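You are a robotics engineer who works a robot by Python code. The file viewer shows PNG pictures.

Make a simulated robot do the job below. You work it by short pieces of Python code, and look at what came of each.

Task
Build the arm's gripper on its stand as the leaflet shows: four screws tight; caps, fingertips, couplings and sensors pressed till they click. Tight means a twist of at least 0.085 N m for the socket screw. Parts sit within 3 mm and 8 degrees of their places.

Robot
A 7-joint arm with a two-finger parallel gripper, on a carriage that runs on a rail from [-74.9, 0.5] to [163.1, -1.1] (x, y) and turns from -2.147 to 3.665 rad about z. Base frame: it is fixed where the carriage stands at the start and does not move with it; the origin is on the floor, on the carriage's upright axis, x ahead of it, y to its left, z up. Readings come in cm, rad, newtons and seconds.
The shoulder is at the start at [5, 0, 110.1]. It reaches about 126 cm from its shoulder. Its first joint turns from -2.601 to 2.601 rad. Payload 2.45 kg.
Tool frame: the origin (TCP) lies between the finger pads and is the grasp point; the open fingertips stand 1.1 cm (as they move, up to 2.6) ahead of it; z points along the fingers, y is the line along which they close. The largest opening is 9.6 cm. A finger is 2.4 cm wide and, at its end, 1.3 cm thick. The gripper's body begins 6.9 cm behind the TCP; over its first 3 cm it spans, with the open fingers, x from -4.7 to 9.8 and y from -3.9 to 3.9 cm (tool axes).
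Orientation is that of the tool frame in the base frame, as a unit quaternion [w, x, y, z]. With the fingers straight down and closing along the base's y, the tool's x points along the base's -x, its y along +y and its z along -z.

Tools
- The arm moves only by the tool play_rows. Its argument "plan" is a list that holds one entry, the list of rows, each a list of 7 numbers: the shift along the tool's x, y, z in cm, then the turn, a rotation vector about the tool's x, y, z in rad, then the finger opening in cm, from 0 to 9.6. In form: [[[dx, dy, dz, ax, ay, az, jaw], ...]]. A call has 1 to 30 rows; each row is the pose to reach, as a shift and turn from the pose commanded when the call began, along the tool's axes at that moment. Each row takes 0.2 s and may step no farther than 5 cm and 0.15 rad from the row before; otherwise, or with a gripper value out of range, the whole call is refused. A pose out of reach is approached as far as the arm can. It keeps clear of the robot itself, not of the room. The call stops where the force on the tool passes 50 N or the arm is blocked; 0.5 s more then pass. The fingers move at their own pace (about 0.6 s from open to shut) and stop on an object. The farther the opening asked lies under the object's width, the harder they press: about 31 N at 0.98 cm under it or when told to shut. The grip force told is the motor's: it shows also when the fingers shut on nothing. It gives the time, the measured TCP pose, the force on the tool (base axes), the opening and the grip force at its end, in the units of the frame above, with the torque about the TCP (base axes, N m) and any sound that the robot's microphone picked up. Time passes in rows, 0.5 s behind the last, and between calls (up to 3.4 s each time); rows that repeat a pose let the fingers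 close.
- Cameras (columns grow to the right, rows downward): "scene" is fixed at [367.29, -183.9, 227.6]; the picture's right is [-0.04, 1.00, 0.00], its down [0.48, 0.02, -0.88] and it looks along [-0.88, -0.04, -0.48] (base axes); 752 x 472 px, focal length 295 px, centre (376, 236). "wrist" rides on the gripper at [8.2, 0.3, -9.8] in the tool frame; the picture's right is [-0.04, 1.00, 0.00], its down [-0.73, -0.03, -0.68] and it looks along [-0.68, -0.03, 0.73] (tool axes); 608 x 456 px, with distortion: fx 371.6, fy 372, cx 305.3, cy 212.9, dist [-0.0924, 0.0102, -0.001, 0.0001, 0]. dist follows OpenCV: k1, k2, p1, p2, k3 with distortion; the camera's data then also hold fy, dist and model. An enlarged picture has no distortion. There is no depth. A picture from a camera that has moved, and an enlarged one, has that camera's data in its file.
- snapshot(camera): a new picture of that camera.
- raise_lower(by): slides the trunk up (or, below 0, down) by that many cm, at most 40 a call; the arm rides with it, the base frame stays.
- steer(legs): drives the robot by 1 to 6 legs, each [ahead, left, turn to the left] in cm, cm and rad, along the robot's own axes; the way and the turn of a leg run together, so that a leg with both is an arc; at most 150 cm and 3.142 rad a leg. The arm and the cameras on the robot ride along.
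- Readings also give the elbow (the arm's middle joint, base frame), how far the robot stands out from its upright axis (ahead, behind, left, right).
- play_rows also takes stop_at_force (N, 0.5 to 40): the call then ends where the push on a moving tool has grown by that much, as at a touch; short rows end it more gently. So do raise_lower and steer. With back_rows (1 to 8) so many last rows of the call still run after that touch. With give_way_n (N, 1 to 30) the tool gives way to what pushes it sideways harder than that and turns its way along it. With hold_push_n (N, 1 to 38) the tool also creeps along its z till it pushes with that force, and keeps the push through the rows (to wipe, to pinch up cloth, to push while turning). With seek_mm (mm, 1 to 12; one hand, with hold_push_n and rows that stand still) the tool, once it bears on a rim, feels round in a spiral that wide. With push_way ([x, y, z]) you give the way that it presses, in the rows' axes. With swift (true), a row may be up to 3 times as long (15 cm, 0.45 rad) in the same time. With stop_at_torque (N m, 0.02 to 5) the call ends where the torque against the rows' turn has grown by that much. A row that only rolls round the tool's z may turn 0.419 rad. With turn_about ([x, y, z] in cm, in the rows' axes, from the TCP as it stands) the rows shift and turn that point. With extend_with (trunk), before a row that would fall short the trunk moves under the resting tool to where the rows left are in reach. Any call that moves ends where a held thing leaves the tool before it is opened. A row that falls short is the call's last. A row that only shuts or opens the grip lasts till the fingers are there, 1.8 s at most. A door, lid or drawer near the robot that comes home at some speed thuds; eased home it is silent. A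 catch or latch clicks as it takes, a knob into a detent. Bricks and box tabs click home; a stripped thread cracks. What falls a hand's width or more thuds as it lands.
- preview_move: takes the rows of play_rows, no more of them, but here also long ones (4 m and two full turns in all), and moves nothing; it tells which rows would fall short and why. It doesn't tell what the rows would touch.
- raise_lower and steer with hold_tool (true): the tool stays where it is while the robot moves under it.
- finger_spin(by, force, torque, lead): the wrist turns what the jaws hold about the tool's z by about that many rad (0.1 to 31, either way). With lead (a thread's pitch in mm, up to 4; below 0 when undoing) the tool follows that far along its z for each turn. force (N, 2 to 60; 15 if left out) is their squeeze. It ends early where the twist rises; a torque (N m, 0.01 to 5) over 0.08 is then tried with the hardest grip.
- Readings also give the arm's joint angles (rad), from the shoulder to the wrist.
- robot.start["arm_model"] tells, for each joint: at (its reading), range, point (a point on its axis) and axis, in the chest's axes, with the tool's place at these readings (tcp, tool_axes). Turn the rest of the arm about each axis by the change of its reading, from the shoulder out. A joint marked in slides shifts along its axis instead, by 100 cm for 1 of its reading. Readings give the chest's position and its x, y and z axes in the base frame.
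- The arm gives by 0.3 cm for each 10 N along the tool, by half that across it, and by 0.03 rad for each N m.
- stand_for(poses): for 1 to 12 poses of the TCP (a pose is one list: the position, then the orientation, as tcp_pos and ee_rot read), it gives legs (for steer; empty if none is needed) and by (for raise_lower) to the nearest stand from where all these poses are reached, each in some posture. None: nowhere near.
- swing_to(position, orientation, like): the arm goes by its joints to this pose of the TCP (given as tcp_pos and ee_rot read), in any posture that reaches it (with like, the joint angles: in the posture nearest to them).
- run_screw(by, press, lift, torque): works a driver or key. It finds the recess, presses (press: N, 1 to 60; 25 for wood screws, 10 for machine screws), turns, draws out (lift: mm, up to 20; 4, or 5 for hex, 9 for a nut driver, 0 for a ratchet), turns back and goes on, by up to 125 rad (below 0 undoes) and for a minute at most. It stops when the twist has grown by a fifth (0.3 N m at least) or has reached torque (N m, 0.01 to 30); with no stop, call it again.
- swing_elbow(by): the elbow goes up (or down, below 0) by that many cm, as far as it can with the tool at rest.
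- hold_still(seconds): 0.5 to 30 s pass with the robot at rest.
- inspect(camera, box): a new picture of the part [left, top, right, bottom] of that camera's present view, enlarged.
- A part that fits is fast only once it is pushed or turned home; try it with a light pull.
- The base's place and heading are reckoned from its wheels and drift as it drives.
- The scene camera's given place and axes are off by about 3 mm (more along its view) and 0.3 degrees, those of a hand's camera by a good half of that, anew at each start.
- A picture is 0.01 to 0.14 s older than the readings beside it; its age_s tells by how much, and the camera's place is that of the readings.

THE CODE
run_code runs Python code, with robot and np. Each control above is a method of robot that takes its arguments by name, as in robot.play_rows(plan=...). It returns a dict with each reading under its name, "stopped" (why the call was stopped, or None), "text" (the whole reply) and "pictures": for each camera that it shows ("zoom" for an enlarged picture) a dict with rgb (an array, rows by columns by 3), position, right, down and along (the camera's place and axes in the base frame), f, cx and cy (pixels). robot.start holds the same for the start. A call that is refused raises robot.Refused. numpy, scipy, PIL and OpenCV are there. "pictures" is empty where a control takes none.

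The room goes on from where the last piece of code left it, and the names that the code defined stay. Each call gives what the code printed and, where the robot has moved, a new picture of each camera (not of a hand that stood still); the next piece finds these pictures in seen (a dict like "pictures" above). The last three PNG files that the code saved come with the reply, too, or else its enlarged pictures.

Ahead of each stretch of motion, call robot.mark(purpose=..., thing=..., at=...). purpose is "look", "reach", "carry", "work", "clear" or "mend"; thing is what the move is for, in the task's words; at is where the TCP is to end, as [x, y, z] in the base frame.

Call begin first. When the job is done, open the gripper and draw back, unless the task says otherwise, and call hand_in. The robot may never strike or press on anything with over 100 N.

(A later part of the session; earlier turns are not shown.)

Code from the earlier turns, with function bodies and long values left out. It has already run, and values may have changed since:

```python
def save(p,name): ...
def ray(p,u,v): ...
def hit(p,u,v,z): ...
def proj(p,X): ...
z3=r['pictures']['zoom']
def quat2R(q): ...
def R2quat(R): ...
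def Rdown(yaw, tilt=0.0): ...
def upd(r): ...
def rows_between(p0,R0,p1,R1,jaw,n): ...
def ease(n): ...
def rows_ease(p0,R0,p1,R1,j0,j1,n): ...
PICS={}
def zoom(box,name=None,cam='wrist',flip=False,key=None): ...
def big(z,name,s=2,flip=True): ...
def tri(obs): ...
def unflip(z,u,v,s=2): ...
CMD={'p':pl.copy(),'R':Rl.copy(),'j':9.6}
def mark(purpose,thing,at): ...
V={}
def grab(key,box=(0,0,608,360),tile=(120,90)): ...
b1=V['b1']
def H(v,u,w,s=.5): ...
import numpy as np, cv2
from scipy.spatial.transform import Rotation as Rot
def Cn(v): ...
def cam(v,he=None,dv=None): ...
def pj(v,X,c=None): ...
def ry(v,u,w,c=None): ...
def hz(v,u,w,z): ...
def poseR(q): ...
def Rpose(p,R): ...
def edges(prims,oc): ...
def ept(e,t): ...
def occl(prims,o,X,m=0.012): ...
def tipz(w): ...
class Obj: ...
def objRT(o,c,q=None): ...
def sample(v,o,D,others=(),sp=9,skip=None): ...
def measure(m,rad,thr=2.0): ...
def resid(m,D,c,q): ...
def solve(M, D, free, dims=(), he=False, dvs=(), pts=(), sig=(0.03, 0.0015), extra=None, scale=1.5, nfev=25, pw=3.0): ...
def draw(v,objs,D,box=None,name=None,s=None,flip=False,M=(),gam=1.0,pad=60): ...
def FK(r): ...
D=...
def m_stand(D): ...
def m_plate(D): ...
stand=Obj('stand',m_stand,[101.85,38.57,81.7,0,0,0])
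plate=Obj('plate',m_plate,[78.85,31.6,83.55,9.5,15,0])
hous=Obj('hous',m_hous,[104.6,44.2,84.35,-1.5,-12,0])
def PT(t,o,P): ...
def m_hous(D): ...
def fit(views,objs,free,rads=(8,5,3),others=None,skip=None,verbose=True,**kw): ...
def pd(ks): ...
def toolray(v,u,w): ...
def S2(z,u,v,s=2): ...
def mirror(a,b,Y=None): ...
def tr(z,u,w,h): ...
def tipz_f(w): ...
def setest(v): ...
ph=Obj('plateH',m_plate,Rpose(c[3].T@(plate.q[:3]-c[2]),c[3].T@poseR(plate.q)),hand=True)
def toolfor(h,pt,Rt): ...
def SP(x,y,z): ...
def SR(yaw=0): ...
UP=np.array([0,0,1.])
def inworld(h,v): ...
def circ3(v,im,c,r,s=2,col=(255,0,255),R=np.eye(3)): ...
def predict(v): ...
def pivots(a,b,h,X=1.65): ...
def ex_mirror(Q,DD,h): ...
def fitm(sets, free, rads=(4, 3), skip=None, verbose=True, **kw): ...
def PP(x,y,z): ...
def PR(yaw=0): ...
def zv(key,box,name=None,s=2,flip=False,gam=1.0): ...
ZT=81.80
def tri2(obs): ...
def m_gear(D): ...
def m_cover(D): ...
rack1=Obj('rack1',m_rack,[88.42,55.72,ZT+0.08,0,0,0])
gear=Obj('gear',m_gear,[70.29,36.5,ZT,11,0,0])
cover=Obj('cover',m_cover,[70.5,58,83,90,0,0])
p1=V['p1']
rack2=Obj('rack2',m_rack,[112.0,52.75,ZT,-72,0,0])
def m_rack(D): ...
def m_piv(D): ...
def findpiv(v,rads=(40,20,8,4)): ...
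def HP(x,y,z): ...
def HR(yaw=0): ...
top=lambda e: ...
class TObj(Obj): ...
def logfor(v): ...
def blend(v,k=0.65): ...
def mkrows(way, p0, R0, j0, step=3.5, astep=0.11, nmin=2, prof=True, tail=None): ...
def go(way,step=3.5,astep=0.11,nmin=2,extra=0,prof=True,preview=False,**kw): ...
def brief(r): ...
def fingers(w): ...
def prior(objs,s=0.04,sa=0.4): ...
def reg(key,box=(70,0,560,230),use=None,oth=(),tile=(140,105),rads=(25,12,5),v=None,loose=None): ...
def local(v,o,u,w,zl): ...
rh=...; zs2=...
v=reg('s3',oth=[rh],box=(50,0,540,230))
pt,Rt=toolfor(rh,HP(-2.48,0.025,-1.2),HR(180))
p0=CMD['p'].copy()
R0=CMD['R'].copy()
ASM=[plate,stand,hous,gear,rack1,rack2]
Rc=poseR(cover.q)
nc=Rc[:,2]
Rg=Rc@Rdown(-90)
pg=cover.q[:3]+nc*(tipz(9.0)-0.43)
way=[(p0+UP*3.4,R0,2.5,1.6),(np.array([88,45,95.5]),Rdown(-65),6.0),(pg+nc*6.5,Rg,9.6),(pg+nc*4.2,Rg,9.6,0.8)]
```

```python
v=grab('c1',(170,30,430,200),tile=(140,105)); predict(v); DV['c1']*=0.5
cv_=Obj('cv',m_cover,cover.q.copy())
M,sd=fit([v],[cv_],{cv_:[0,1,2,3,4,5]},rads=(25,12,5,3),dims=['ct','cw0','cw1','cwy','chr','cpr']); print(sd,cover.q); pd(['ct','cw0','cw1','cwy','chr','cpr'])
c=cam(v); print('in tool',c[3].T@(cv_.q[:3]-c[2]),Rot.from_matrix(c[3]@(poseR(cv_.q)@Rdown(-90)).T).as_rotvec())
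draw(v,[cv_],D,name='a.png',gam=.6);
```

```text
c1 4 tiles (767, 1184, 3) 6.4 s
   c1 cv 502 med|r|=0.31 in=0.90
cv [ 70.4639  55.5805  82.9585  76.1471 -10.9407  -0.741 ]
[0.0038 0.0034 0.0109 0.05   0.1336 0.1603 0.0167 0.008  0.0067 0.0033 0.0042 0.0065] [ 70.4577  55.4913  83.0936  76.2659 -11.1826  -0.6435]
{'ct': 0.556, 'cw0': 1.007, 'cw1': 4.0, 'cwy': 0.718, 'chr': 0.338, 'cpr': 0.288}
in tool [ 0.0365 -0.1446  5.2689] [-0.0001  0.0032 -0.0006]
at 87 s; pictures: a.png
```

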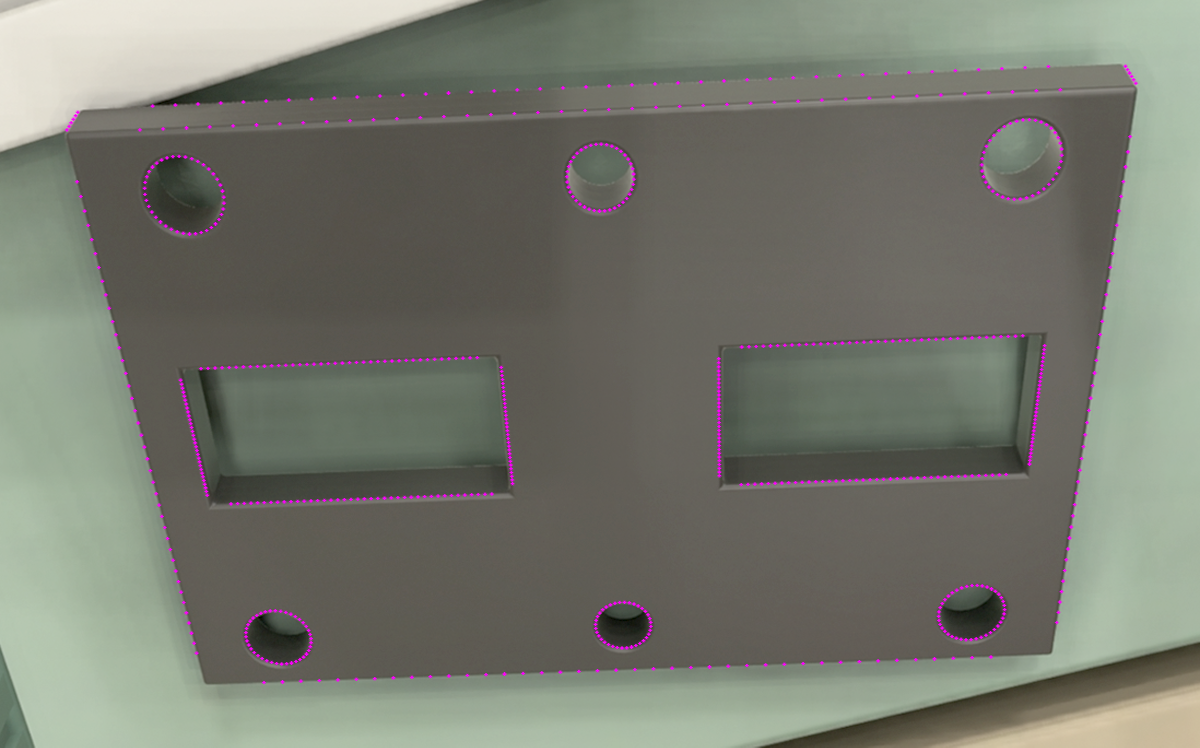

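```python
blend(v,0.9)
Rc=poseR(cv_.q); nc=Rc[:,2]; Rg=Rc@Rdown(-90); pg=cv_.q[:3]+nc*(tipz(9.0)-0.45)
r=go([(pg+nc*2.2,Rg,9.6,1.0),(pg,Rg,9.6,0.6)],stop_at_force=5)
if r['stopped'] is None:
    r=go([(pg,Rg,7.9)],nmin=1,extra=1)
    vc=grab('c2',(140,80,470,270),tile=(180,135))
    ch=Obj('coverH',m_cover,Rpose(Rg.T@(cv_.q[:3]-pg),Rg.T@Rc),hand=True)
    M,sd=fit([vc],[ch],{ch:[0,1,2,3,4,5]},rads=(20,10,5,3)); draw(vc,[ch],D,name='a.png',gam=.6)
```

```text
est-cmd [-0.0536 -0.0482 -0.0002] [ 0.0025  0.0069 -0.0026]
t=89.5 p=[70.32, 55.39, 83.94] yaw=-14.05 F=[0.3, 0.8, -0.1] T=[-0.01, -0.03, 0.0] w=9.5 g=0.1 stop=None q=[-1.154, 1.491, 0.08, 0.08, -0.195, -1.443, -1.731] []
   read-aim [ 0.0266 -0.2206  0.0881] [-0.0008 -0.0091 -0.0006]
t=90.5 p=[70.32, 55.4, 83.95] yaw=-13.95 F=[0.3, 0.1, 0.5] T=[0.04, -0.05, 0.02] w=8.99 g=31.7 stop=None q=[-1.154, 1.491, 0.08, 0.08, -0.195, -1.442, -1.731] ['mean force: [0.18, 0.2, 0.23]']
   read-aim [ 0.0266 -0.2106  0.0981] [ 0.0007 -0.0113  0.0015]
c2 4 tiles (660, 1151, 3) 7.5 s
   c2 coverH 441 med|r|=0.45 in=0.87
coverH [  0.009   -0.0188   0.8929 -90.0051 180.1153  -0.3374]
at 91 s; pictures: scene, wrist, a.png
```

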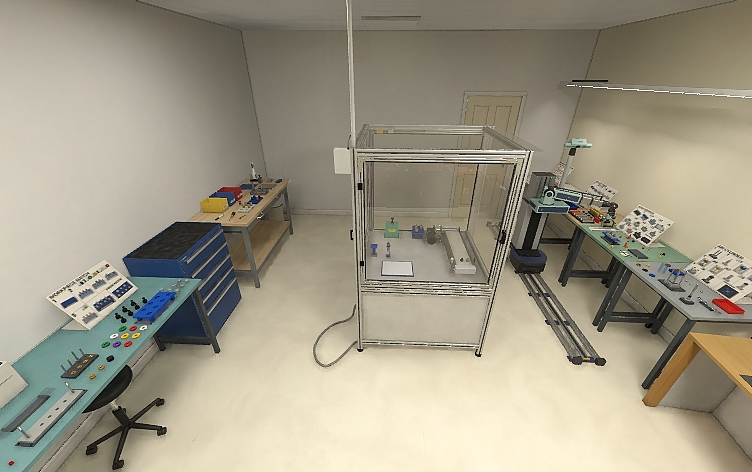

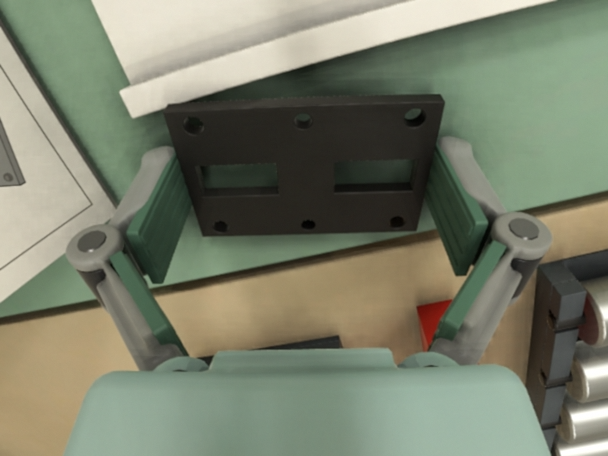

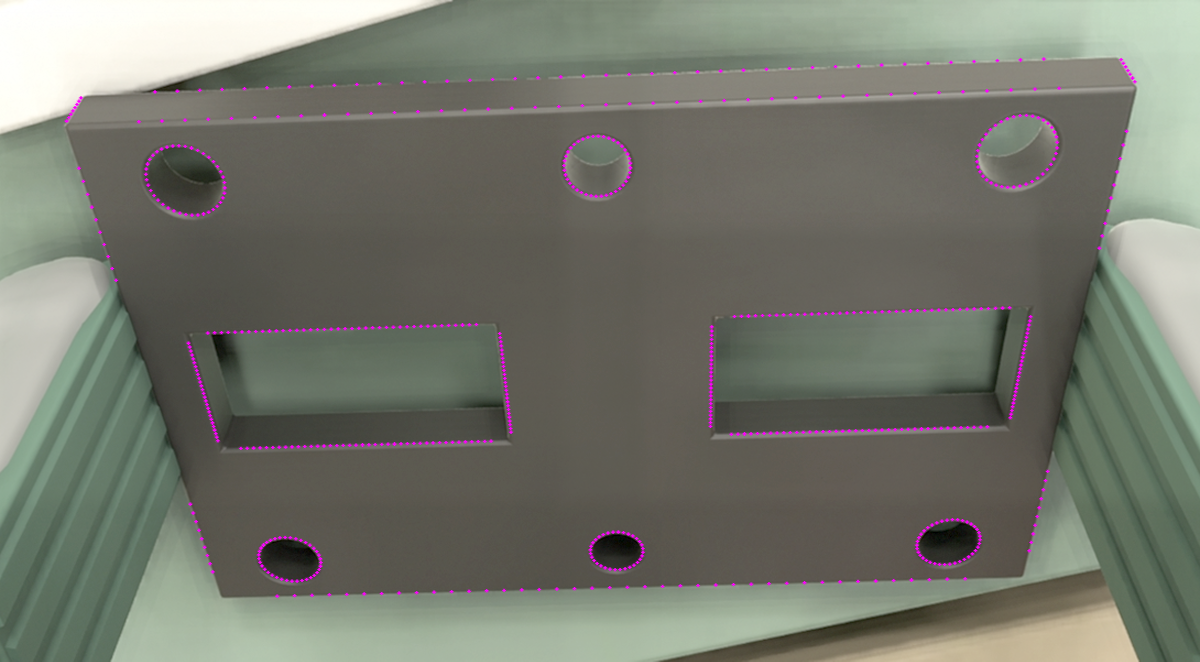

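```python
pt,Rt=toolfor(ch,HP(0,0,0.6),HR()); print(pt)
mark('carry','cover',pt)
r=go([(pg+nc*1.5+UP*1.0,Rg,None,1.4),(np.array([76,52,91.5]),Rdown(-30)),(np.array([94,42,95.5]),Rt),(pt+UP*4.3,Rt),(pt+UP*3.0,Rt,None,0.8),(pt+UP*1.95,Rt,None,0.35)],step=2.9,astep=0.1)
v=reg('c3',oth=[ch],box=(50,0,560,260))
M,sd=fit([v],[ch],{ch:[0,1,2,3,4,5]},rads=(5,3),others=ASM); 
print(inworld(ch,v),HP(0,0,0.6),hous.q[3])
draw(v,[ch]+ASM,D,name='a.png',gam=.7);
```

```text
[101.8403  38.4909  90.3049]
t=95.7 p=[101.97, 38.53, 92.46] yaw=-89.84 F=[0.2, -0.3, -0.5] T=[0.01, -0.02, -0.02] w=8.99 g=31.5 stop=None q=[-0.574, 1.627, 0.133, 0.131, -0.014, -1.618, -1.007] []
   read-aim [0.1297 0.0391 0.2051] [-0.0065 -0.0082  0.0075]
c3 12 tiles (1223, 2406, 3) 32.8 s
   c3 plate 158 med|r|=0.38 in=0.70
   c3 hous 96 med|r|=0.82 in=0.69
   c3 stand 49 med|r|=0.62 in=1.00
hous [101.8839  38.4584  88.8121  -0.0042   0.       0.    ]
  dv [ 0.0298 -0.2313  0.1145  0.0017  0.0002 -0.0003] tcp [101.9388  38.352   92.4716]
   c3 coverH 513 med|r|=0.63 in=0.84
coverH [  0.001   -0.0219   0.8955 -90.0204 180.1574  -0.3601]
[101.9746  38.3473  91.5766   0.2472  -0.0872  -0.5262] [101.8839  38.4584  89.4121] -0.004182719376448741
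at 96 s; pictures: scene, wrist, a.png
```

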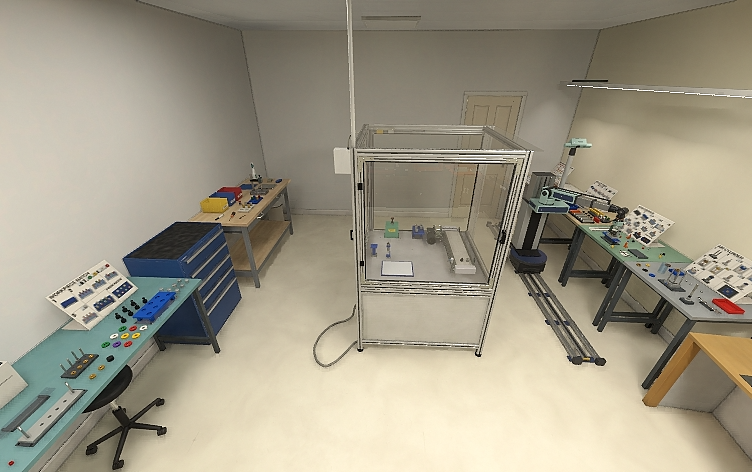

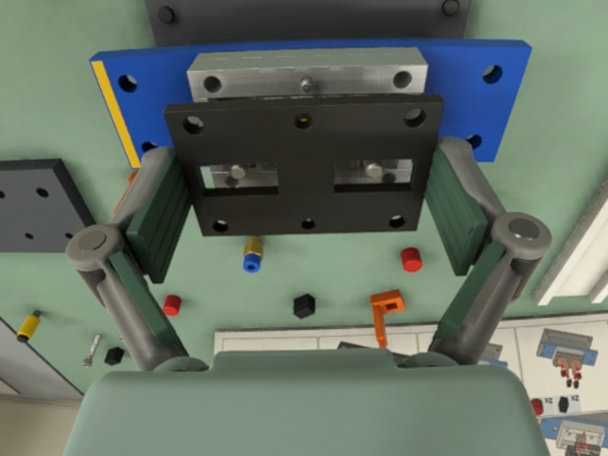

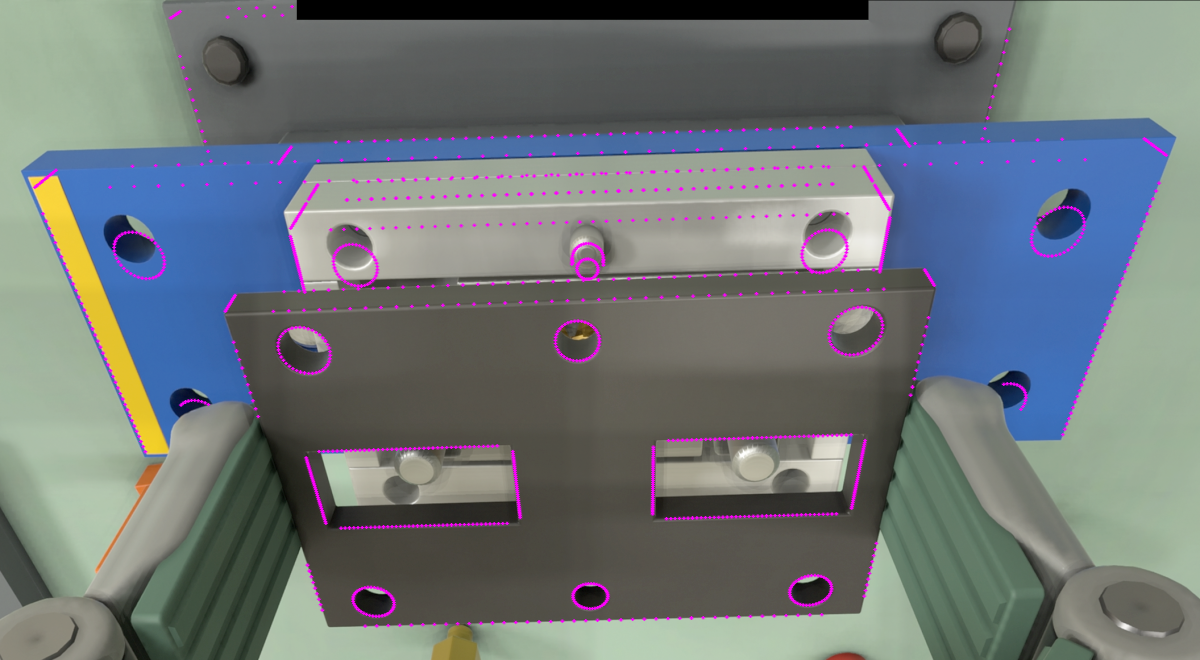

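```python
def gmag(v):
    if 'gx' not in v:
        a=cv2.GaussianBlur((np.sqrt(v['rgb'].astype(np.float32)+4)*12),(0,0),2.0)
        v['gx']=cv2.Sobel(a,cv2.CV_32F,1,0,ksize=3)/8; v['gy']=cv2.Sobel(a,cv2.CV_32F,0,1,ksize=3)/8
    return v['gx'],v['gy']
def coarse(v,objs,others,R=50,st=2):
    S=[sample(v,o,D,others,sp=12) for o in objs]; S=[m for m in S if m is not None and len(m['u'])]
    U=np.concatenate([m['u'] for m in S]); N=np.concatenate([m['N'] for m in S]); gx,gy=gmag(v); h,w=gx.shape[:2]
    best=(-1,0,0); 
    for dy in range(-R,R+1,st):
        for dx in range(-R,R+1,st):
            x=np.clip((U[:,0]+dx).round().astype(int),0,w-1); y=np.clip((U[:,1]+dy).round().astype(int),0,h-1)
            s=np.sqrt(np.minimum(np.linalg.norm(gx[y,x]*N[:,:1]+gy[y,x]*N[:,1:],axis=1),8)).mean()
            if s>best[0]: best=(s,dx,dy)
    return best,U.mean(0)
def coarse_view(v,objs,others,R=50):
    (s,dx,dy),u=coarse(v,objs,others,R); c=cam(v); X=np.mean([o.q[:3] for o in objs],0); zc=(X-c[0])@c[1][:,2]
    DV[v['key']][:3]-=c[1]@np.array([dx,dy,0])*zc/v['f']; return s,dx,dy
def coarse_obj(v,o,others=(),R=40):
    (s,dx,dy),u=coarse(v,[o],others,R); c=cam(v); Rr,p=objRT(o,c); u0=pj(v,p,c); oc,d=ry(v,u0[0]+dx,u0[1]+dy,c)
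    n=c[3][:,2] if o.hand else UP; P=oc+d*((p-oc)@n)/(d@n)
    o.q[:3]=c[3].T@(P-c[2]) if o.hand else P; return s,dx,dy
OFF=np.array([-0.05,0.17,-0.07])
def predict(v):
    DV[v['key']]=np.zeros(6); c=cam(v); DV[v['key']]=np.array([*(0.4*(v['tcp']+OFF-c[2])+0.3*(CMD['p']-c[2])+0.3*np.array([0,.07,-.03])),0,0,0])
def clean(v):
    for k in ('gx','gy','sm'): v.pop(k,None)
def reg(key,box=(70,0,560,230),use=None,oth=(),tile=(140,105),rads=(14,7),v=None,loose=None):
    if v is None: v=grab(key,box,tile=tile)
    predict(v)
    use=use or [plate,hous,stand]; loose=[hous] if loose is None else loose; others=list(ASM)+list(oth)
    print('  coarse',coarse_view(v,use,others))
    fit([v],use,{},rads=rads,dvs=[v],others=others,sig=(0.3,0.002),verbose=False)
    M,sd=fitm([(v,use,others)],{o:[0,1,3] for o in loose},rads=(5,3),dvs=[v],sig=(0.3,0.0017),extra=prior(loose))
    print('  dv',DV[key],'tcp',cam(v)[2],'vis-read',cam(v)[2]-v['tcp']); return v
hous.q[:4]=[101.8643,38.4799,88.8121,-0.2636]
v=reg('c3',oth=[ch],v=v)
print(inworld(ch,v),HP(0,0,0.6),hous.q[3])
M,sd=fit([v],[rack1,rack2],{},rads=(3,),others=ASM,dvs=[]) if 0 else (0,0)
draw(v,[ch]+ASM,D,name='a.png',gam=.7);
for k in V:
    if isinstance(V[k],dict) and k!='c3': clean(V[k])
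```

```text
coarse (np.float64(2.2323507100492592), 2, -10)
  c3/plate n=259 med=0.17; c3/hous n=325 med=0.53; c3/stand n=27 med=0.25
hous [101.8715  38.4822  88.8121  -0.2539   0.       0.    ]
  dv [ 0.0002  0.1     0.0625  0.0002  0.0001 -0.0003] tcp [101.9092  38.6832  92.4196] vis-read [-0.0608  0.1532 -0.0404]
[101.9451  38.6772  91.5246   0.2455  -0.1752  -0.5327] [101.8715  38.4822  89.4121] -0.25388243208229416
at 96 s; pictures: a.png
```

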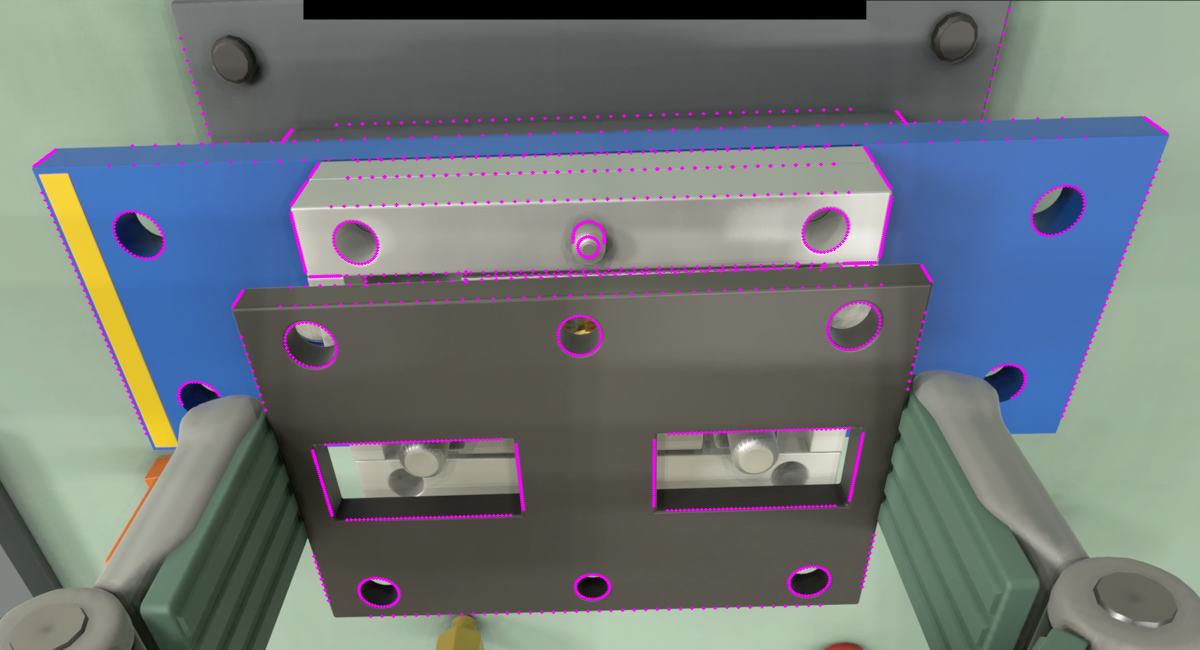

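```python
blend(v,0.9)
pt,Rt=toolfor(ch,HP(0,-0.01,0.6),HR()); print(pt)
r=go([(pt+UP*1.8,Rt,None,0.2),(pt+UP*0.9,Rt,None,0.25)],prof=False,stop_at_force=5)
v=reg('c4',oth=[ch],box=(50,0,560,260))
M,sd=fit([v],[ch],{ch:[0,1,2,3,4,5]},rads=(5,3),others=ASM); 
print(inworld(ch,v),HP(0,0,0.6),hous.q[3])
ra=Obj('ra',m_rack,rack1.q.copy()); rb=Obj('rb',m_rack,rack2.q.copy())
def m_covocc(D):
    x,y,t=D['hx'],D['hy'],D['ct']; w=D['cwy']
    return [('box',-x,x,w,y,-t,0),('box',-x,x,-y,-w,-t,0),('box',-D['cw0'],D['cw0'],-w,w,-t,0),('box',D['cw1'],x,-w,w,-t,0),('box',-x,-D['cw1'],-w,w,-t,0)]
cho=Obj('cho',m_covocc,ch.q.copy(),hand=True)
M,sd=fit([v],[ra,rb],{ra:[0,1],rb:[0,1]},rads=(8,4),others=[cho,hous]); print(HP(2.5,0,-1.2),HP(-2.5,0,-1.2))
draw(v,[cho,hous,ra,rb],D,name='a.png',gam=.7);
```

```text
est-cmd [0.0689 0.1924 0.1647] [-0.0038 -0.0097  0.0086]
[101.844   38.4758  90.3074]
t=97.3 p=[101.81, 38.19, 91.29] yaw=-90.32 F=[0.9, 0.0, -1.1] T=[0.04, -0.05, 0.02] w=8.99 g=30.7 stop=None q=[-0.569, 1.611, 0.133, 0.131, -0.003, -1.607, -1.004] []
   read-aim [-0.034  -0.2858  0.0826] [ 0.0028  0.0006 -0.0009]
c4 12 tiles (1223, 2406, 3) 23.5 s
  coarse (np.float64(2.1968207418008596), 4, -12)
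  c4/plate n=235 med=0.32; c4/hous n=218 med=0.46; c4/stand n=35 med=0.57
hous [101.8897  38.4822  88.8121  -0.2476   0.       0.    ]
  dv [-0.0181  0.1414  0.0146  0.001  -0.0009  0.0002] tcp [101.8785  38.4315  91.3968] vis-read [0.0685 0.2415 0.1068]
   c4 coverH 498 med|r|=0.63 in=0.84
coverH [ -0.0024  -0.0231   0.8974 -90.0194 180.173   -0.4136]
[101.9083  38.4357  90.4996  -0.2704   0.3021  -0.0114] [101.8897  38.4822  89.4121] -0.24761234710223753
   c4 ra 195 med|r|=1.08 in=0.65
   c4 rb 128 med|r|=1.08 in=0.68
ra [104.441   38.4589  87.6121  -0.3763   0.       0.    ]
rb [ 99.4332  38.5334  87.6121 179.7364   0.       0.    ]
[104.3897  38.4714  87.6121] [99.3897 38.493  87.6121]
at 97 s; pictures: scene, wrist, a.png
```

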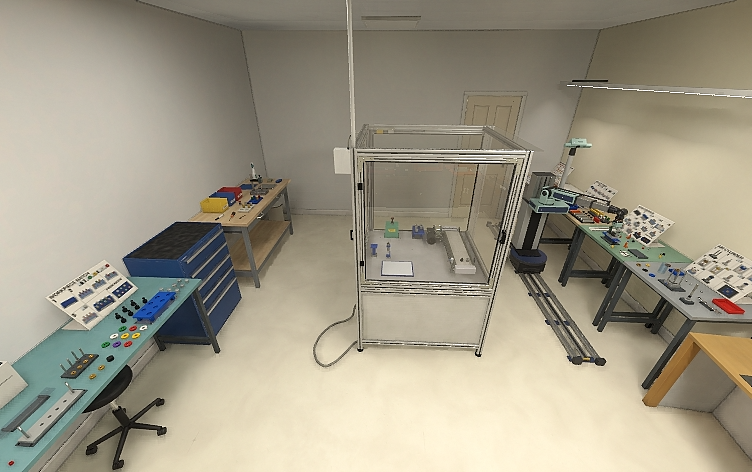

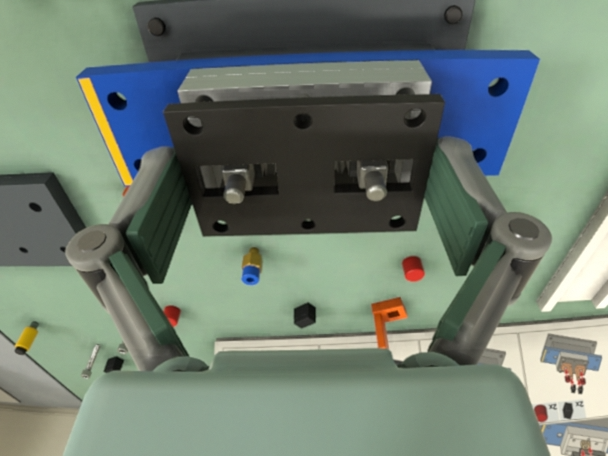

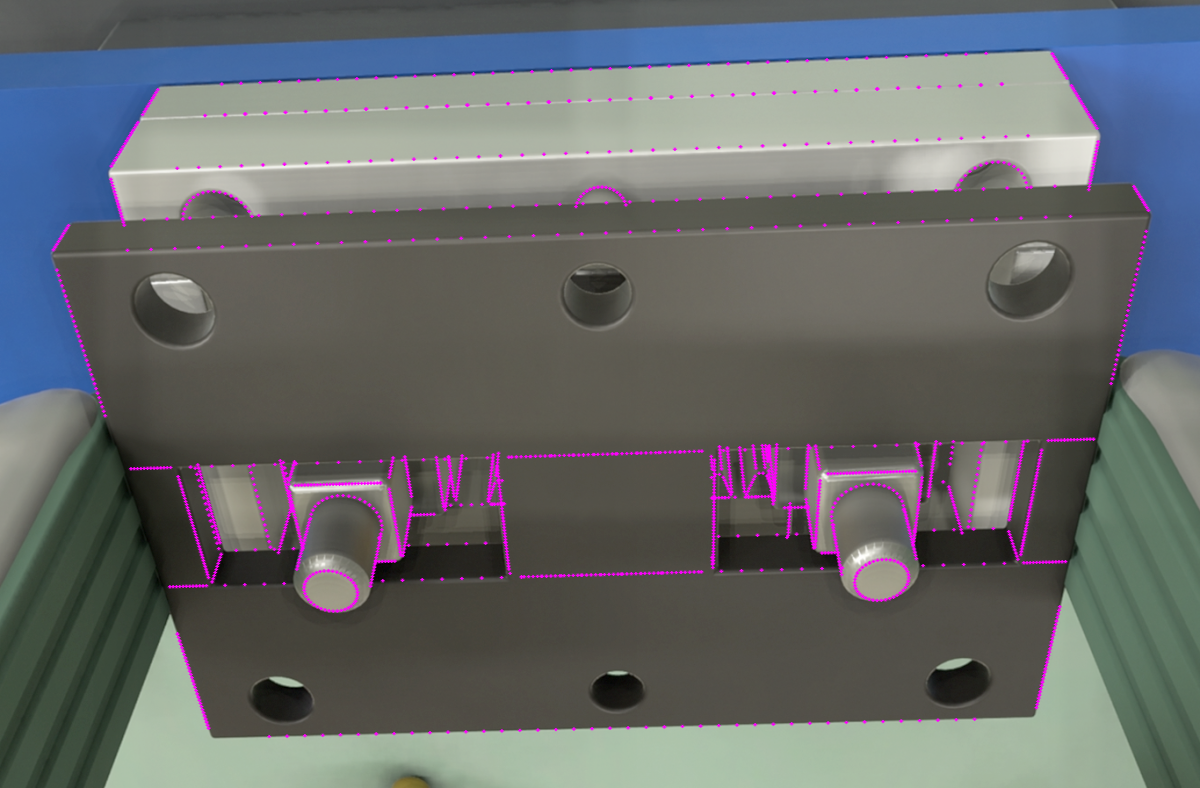

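```python
blend(v,0.9)
pt,Rt=toolfor(ch,HP(0,-0.005,0.6),HR()); print(pt)
r=go([(pt+UP*0.85,Rt,None,0.12),(pt-UP*0.12,Rt,None,0.15)],prof=False,stop_at_force=9)
z=zv('c5',[150,80,460,290],'a.png',gam=.7)
```

```text
est-cmd [ 0.0345 -0.0443  0.1894] [ 0.005  -0.0012 -0.0003]
[101.8601  38.4777  90.3093]
t=99.3 p=[101.92, 38.21, 90.95] yaw=-90.41 F=[0.4, -0.6, 0.6] T=[-0.01, 0.02, 0.02] w=8.99 g=30.9 stop=stopped in row 8: the force on the tool changed by as much as was asked; the commanded pose now lies on the row's line, as far along as the tool got q=[-0.569, 1.606, 0.133, 0.133, -0.005, -1.607, -1.002] []
   read-aim [ 0.0599 -0.2677  0.7607] [-0.0026  0.0044 -0.0024]
at 99 s; pictures: scene, wrist, a.png
```

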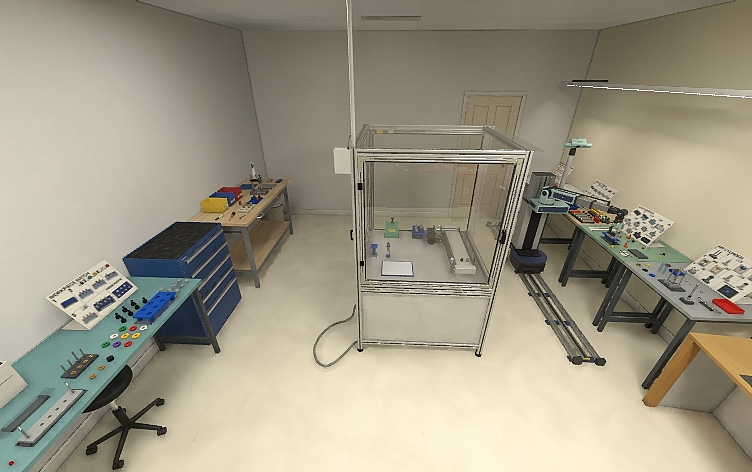

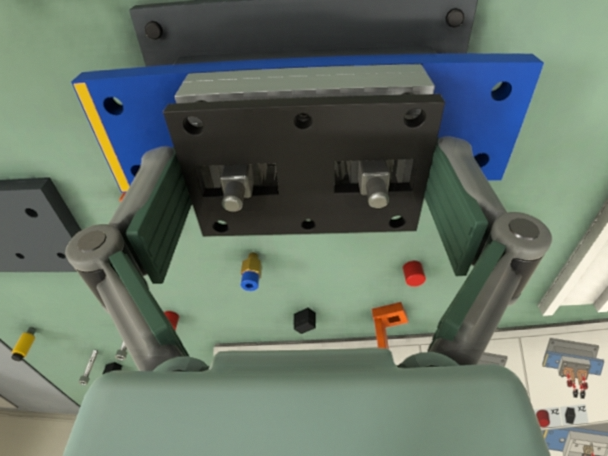

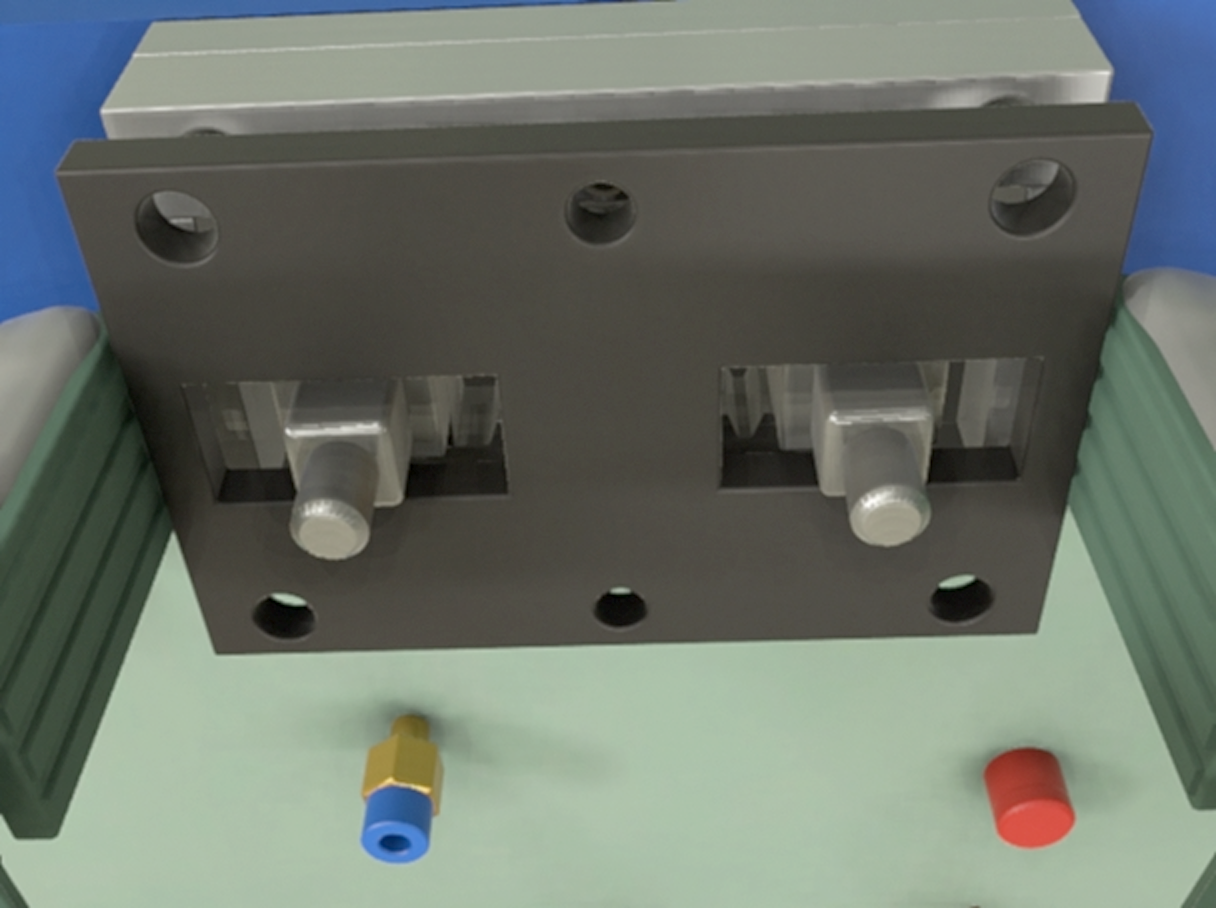

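```python
v=reg('c5',oth=[ch],box=(50,0,560,260))
M,sd=fit([v],[ch],{ch:[0,1,2,3,4,5]},rads=(5,3),others=ASM); cho.q=ch.q.copy()
print(inworld(ch,v),HP(0,0,0.6),hous.q[3])
M,sd=fit([v],[ra,rb],{ra:[0,1,3],rb:[0,1,3]},rads=(8,4),others=[cho,hous]); print(HP(2.5,0,-1.2),HP(-2.5,0,-1.2))
za=zv('c5',[190,150,290,225],'a.png',gam=.6); zb_=zv('c5',[325,145,425,220],'b.png',gam=.6)
draw(za,[cho,ra],D,name='c.png',gam=.6,box=(0,0,999,999));
```

```text
c5 12 tiles (1223, 2406, 3) 23.2 s
  coarse (np.float64(2.090267362710371), -6, -6)
  c5/plate n=233 med=0.30; c5/hous n=195 med=0.43; c5/stand n=48 med=0.64
hous [101.8955  38.4819  88.8121  -0.2727   0.       0.    ]
  dv [-0.0452  0.0741  0.0899  0.0014 -0.0013  0.0021] tcp [101.8983  38.4405  90.9979] vis-read [-0.0217  0.2305  0.0479]
   c5 coverH 486 med|r|=0.63 in=0.82
coverH [ -0.001   -0.0229   0.8957 -89.9915 180.1476  -0.3751]
[101.9235  38.438   90.1022  -0.3177  -0.0683   0.2276] [101.8955  38.4819  89.4121] -0.27268839968838254
   c5 ra 255 med|r|=1.25 in=0.61
   c5 rb 156 med|r|=0.90 in=0.70
ra [104.4508  38.467   87.6121  -0.14     0.       0.    ]
rb [ 99.4398  38.5374  87.6121 178.9788   0.       0.    ]
[104.3954  38.47    87.6121] [99.3955 38.4938 87.6121]
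at 99 s; pictures: a.png, b.png, c.png
```

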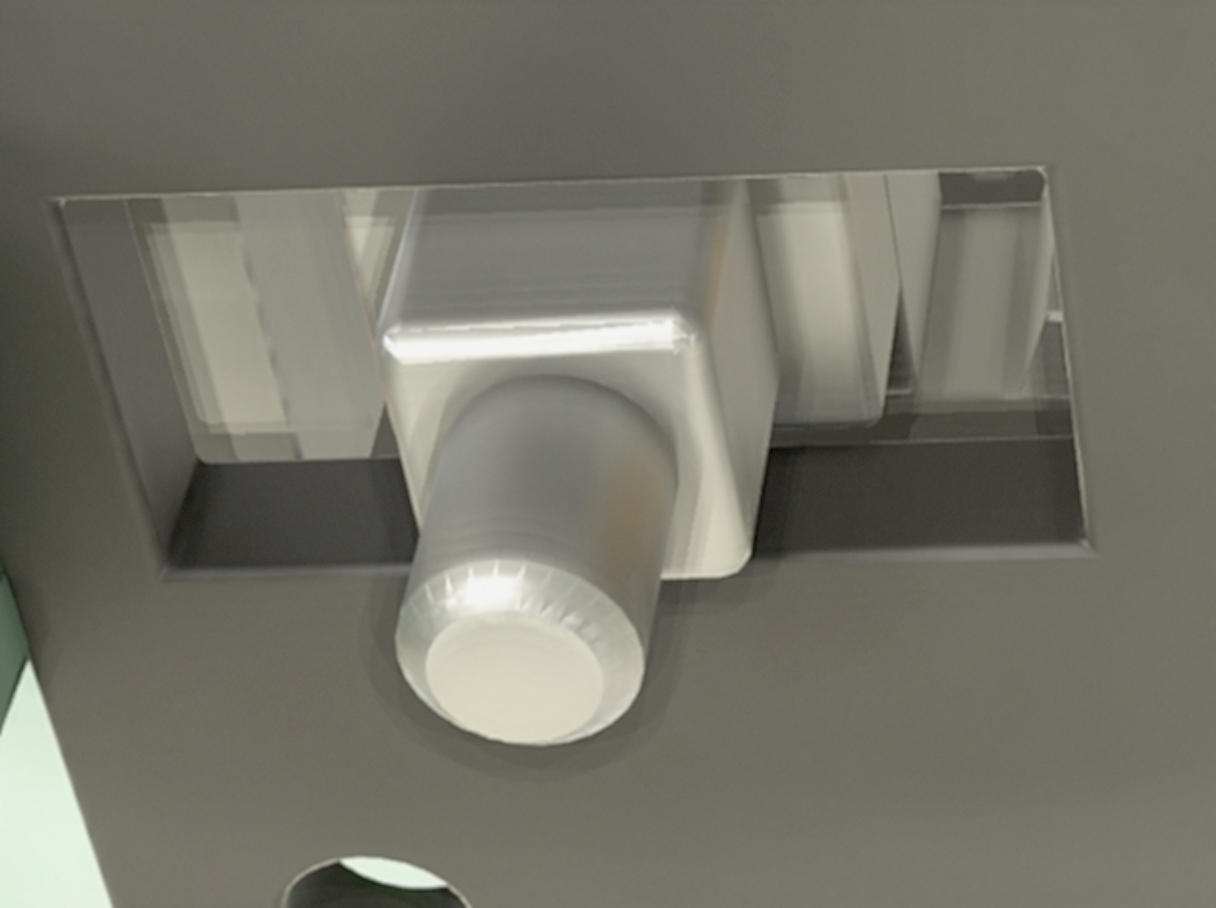

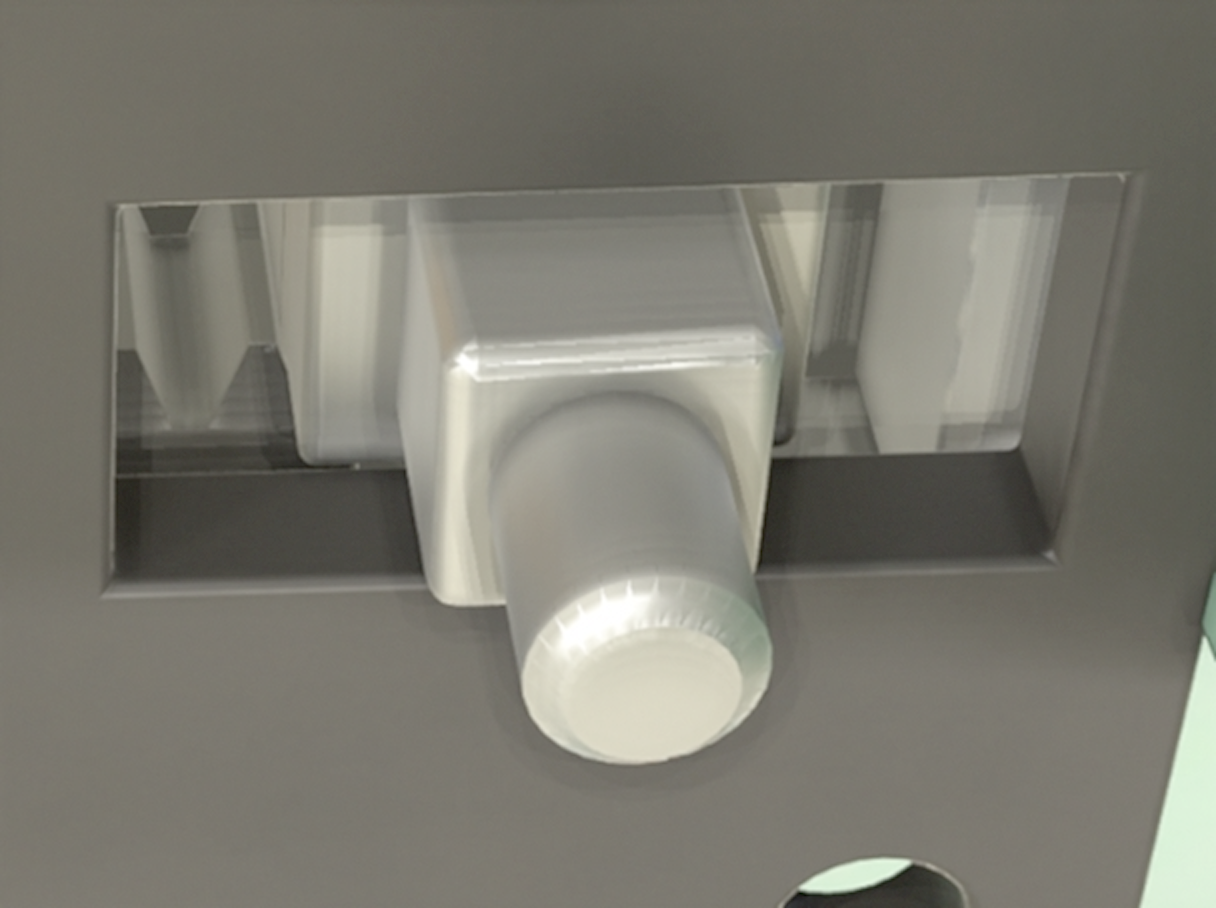

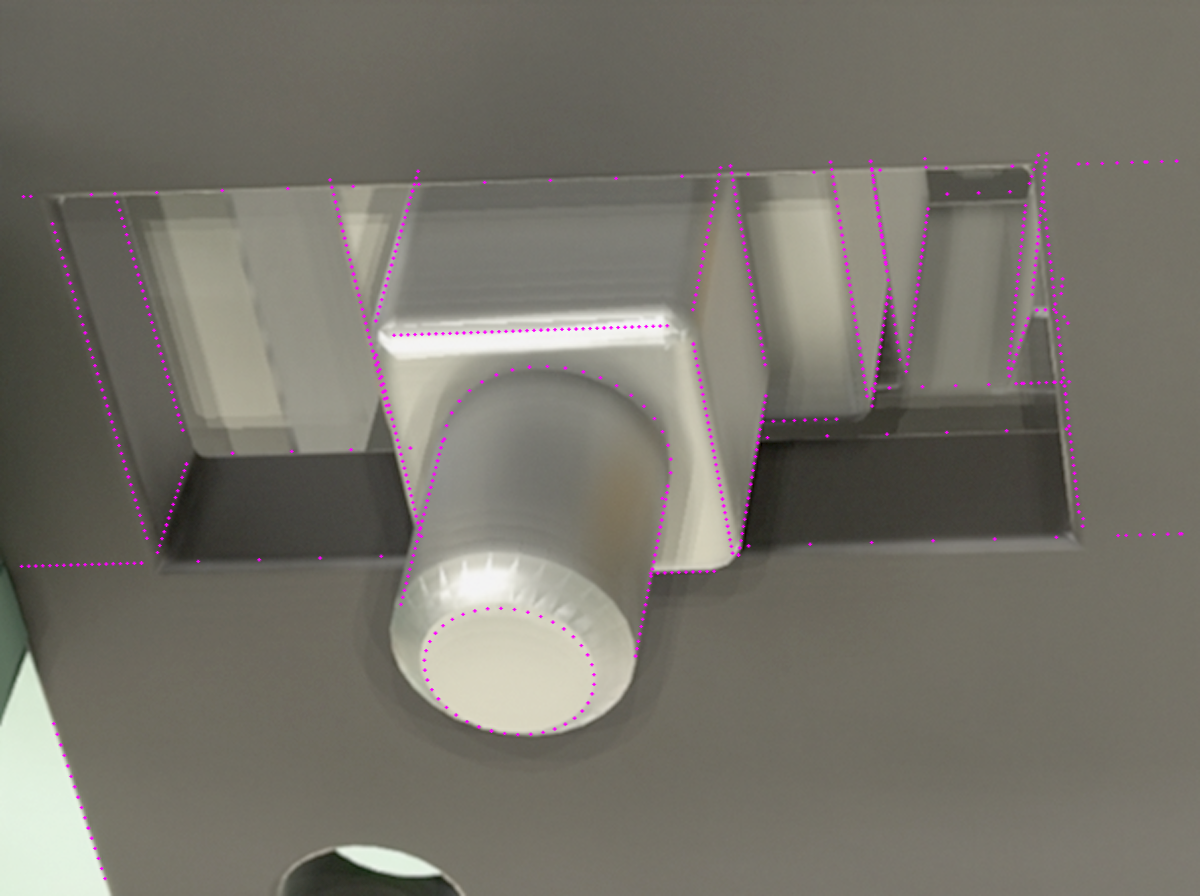

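```python
setest(v)
pt,Rt=toolfor(ch,HP(0,0.03,0.6),HR()); print(pt)
r=go([(pt+UP*0.76,Rt,None,0.06),(pt-UP*0.12,Rt,None,0.15)],prof=False,stop_at_force=9)
z=zv('c6',[150,80,460,290],'a.png',gam=.7)
```

```text
est-cmd [-0.0868 -0.0154 -0.04  ] [0.0019 0.0003 0.0017]
[101.8668  38.5134  90.3076]
t=101.2 p=[101.92, 38.36, 90.35] yaw=-90.24 F=[0.7, 1.0, 4.1] T=[0.04, 0.2, 0.03] w=8.99 g=30.5 stop=None q=[-0.572, 1.597, 0.133, 0.131, -0.007, -1.592, -1.0] []
   read-aim [ 0.0532 -0.1534  0.1624] [-0.0002 -0.0019  0.0004]
at 101 s; pictures: scene, wrist, a.png
```

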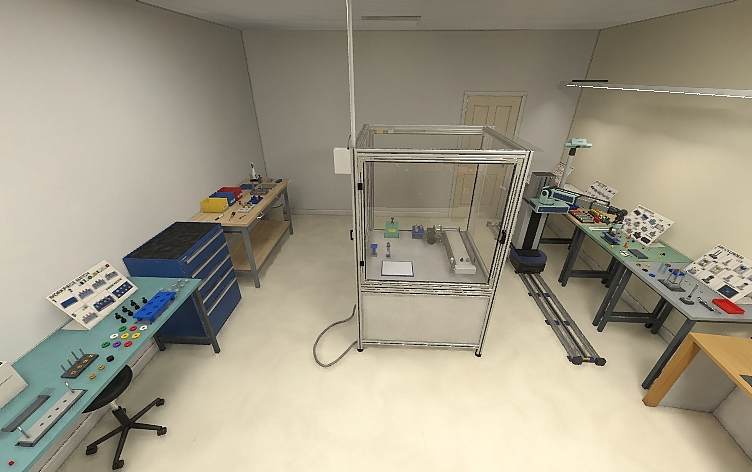

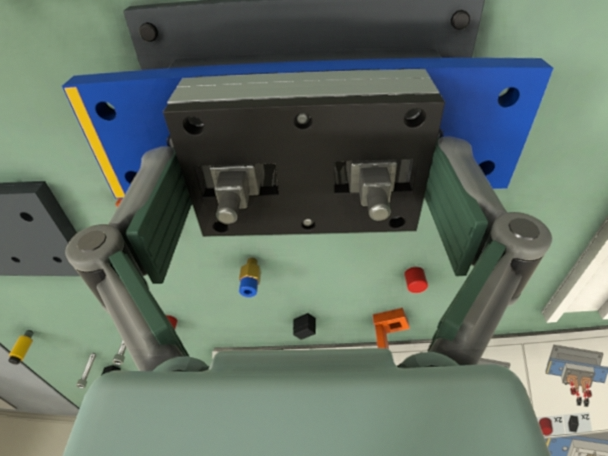

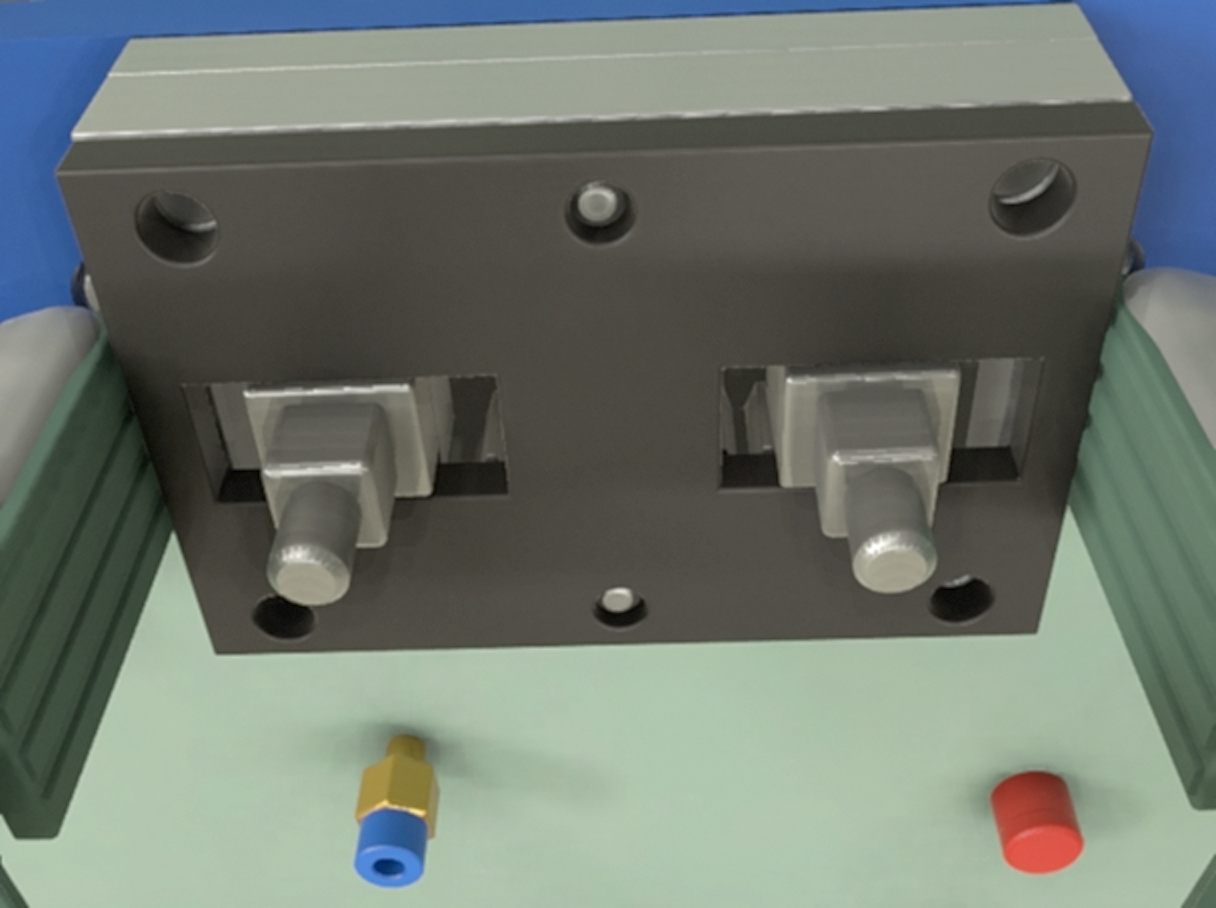

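```python
v=reg('c6',oth=[ch],box=(50,0,560,260))
print(inworld(ch,v),HP(0,0,0.6),hous.q[3])
D.update(ssr=0.25,ssl=3.1,shr_=0.45,shh=0.55,ser=0.33,sel=0.7,sebr=0.7,sebl=2.0,setr=0.55,setl=0.4)
def m_screw(D): return [('cyl',0,0,D['ssr'],0,D['ssl']),('cyl',0,0,D['shr_'],D['ssl'],D['ssl']+D['shh'],0.04)]
def m_sens(D): return [('cyl',0,0,D['ser'],0,D['sel']),('cyl',0,0,D['sebr'],D['sel'],D['sel']+D['sebl'],0.06),('cyl',0,0,D['setr'],D['sel']+D['sebl'],D['sel']+D['sebl']+D['setl'],0.08)]
g3=V['g3']; zr1_=PICS['L_r1']; zr2_=PICS['L_r2']
print('A top',tri2([unflip(zr1_,699,530),H(b1,401,932),H(p1,100,827,.7)]),'A bot',tri2([unflip(zr1_,608,682),H(b1,404,864)]))
print('C top',tri2([H(g3,383,929,.58),H(p1,1240,957,.7)]),'C bot',tri2([H(g3,416,842,.58),H(p1,1164,852,.7)]))
print('D bot',hz(*H(g3,313,922,.58),ZT),'D top',hz(*H(g3,277,1005,.58),ZT+3.7),'blk2',hz(*H(g3,350,985,.58),ZT+1.5))
print('sens1 top',tri2([unflip(zr1_,980,555),H(p1,120,913,.7)]),'sens2 top',tri2([unflip(zr2_,787,143),H(g3,89,949,.58)]),hz(*H(g3,138,870,.58),ZT))
print('B',hit(z3,255,312,82.6),'C',hit(z3,416,193,82.6),'sens2',hit(z3,589,297,82.6))
sA=Obj('sA',m_screw,[112.35,31.85,ZT,0,0,0]); sC=Obj('sC',m_screw,[120.35,61.75,ZT,0,0,0])
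for vv,o in [(b1,sA),(p1,sC)]: print(coarse_obj(vv,o,R=16),o.q)
M,sd=fitm([(zr1_,[sA],[]),(b1,[sA],[]),(p1,[sA,sC],[ph]),(g3,[sC],[])],{sA:[0,1],sC:[0,1]},rads=(8,5,3),dims=['ssr','ssl','shr_','shh']); pd(['ssr','ssl','shr_','shh'])
draw(zr1_,[sA],D,name='a.png'); draw(p1,[sC],D,name='b.png'); draw(b1,[sA],D,name='c.png');
```

```text
c6 12 tiles (1223, 2406, 3) 20.3 s
  coarse (np.float64(2.136826996723468), 2, -4)
  c6/plate n=283 med=0.29; c6/hous n=182 med=0.49; c6/stand n=67 med=0.68
hous [101.8798  38.4832  88.8121  -0.2688   0.       0.    ]
  dv [ 0.1178  0.1732 -0.0452 -0.0008 -0.0017  0.0007] tcp [101.819   38.545   90.2737] vis-read [-0.101   0.185  -0.0763]
[101.8498  38.5437  89.3782  -0.2689   0.0097  -0.126 ] [101.8798  38.4832  89.4121] -0.26875276267761633
A top (array([112.304 ,  31.813 ,  85.5425]), array([0.0209, 0.0201, 0.0154])) A bot (array([112.3772,  31.8126,  81.781 ]), array([0.0491, 0.0491]))
C top (array([120.0938,  61.5056,  85.5249]), array([0.0018, 0.0018])) C bot (array([120.0832,  61.4183,  81.976 ]), array([0.03, 0.03]))
D bot [127.0687  67.7016  81.8   ] D top [126.9506  67.6239  85.5   ] blk2 [126.0299  70.6473  83.3   ]
sens1 top (array([116.011 ,  31.4237,  85.3534]), array([0.0321, 0.0321])) sens2 top (array([131.8781,  62.6191,  85.459 ]), array([0.0157, 0.0157])) [132.3763  63.154   81.8   ]
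B [134.8207  40.5966  82.6   ] C [120.0971  60.9852  82.6   ] sens2 [132.2202  62.2527  82.6   ]
(np.float64(2.535885287989986), -6, 0) [112.3702  31.6958  81.8      0.       0.       0.    ]
(np.float64(2.542377256287781), -4, -2) [120.2717  61.63    81.8      0.       0.       0.    ]
  L/sA n=32 med=0.61; b1/sA n=39 med=0.59; p1/sA n=4 med=1.13; p1/sC n=55 med=0.27; g3/sC n=47 med=0.30
sA [112.3327  31.6975  81.8      0.       0.       0.    ]
sC [120.2218  61.498   81.8      0.       0.       0.    ]
{'ssr': 0.178, 'ssl': 3.133, 'shr_': 0.399, 'shh': 0.546}
at 101 s; pictures: a.png, b.png, c.png
```

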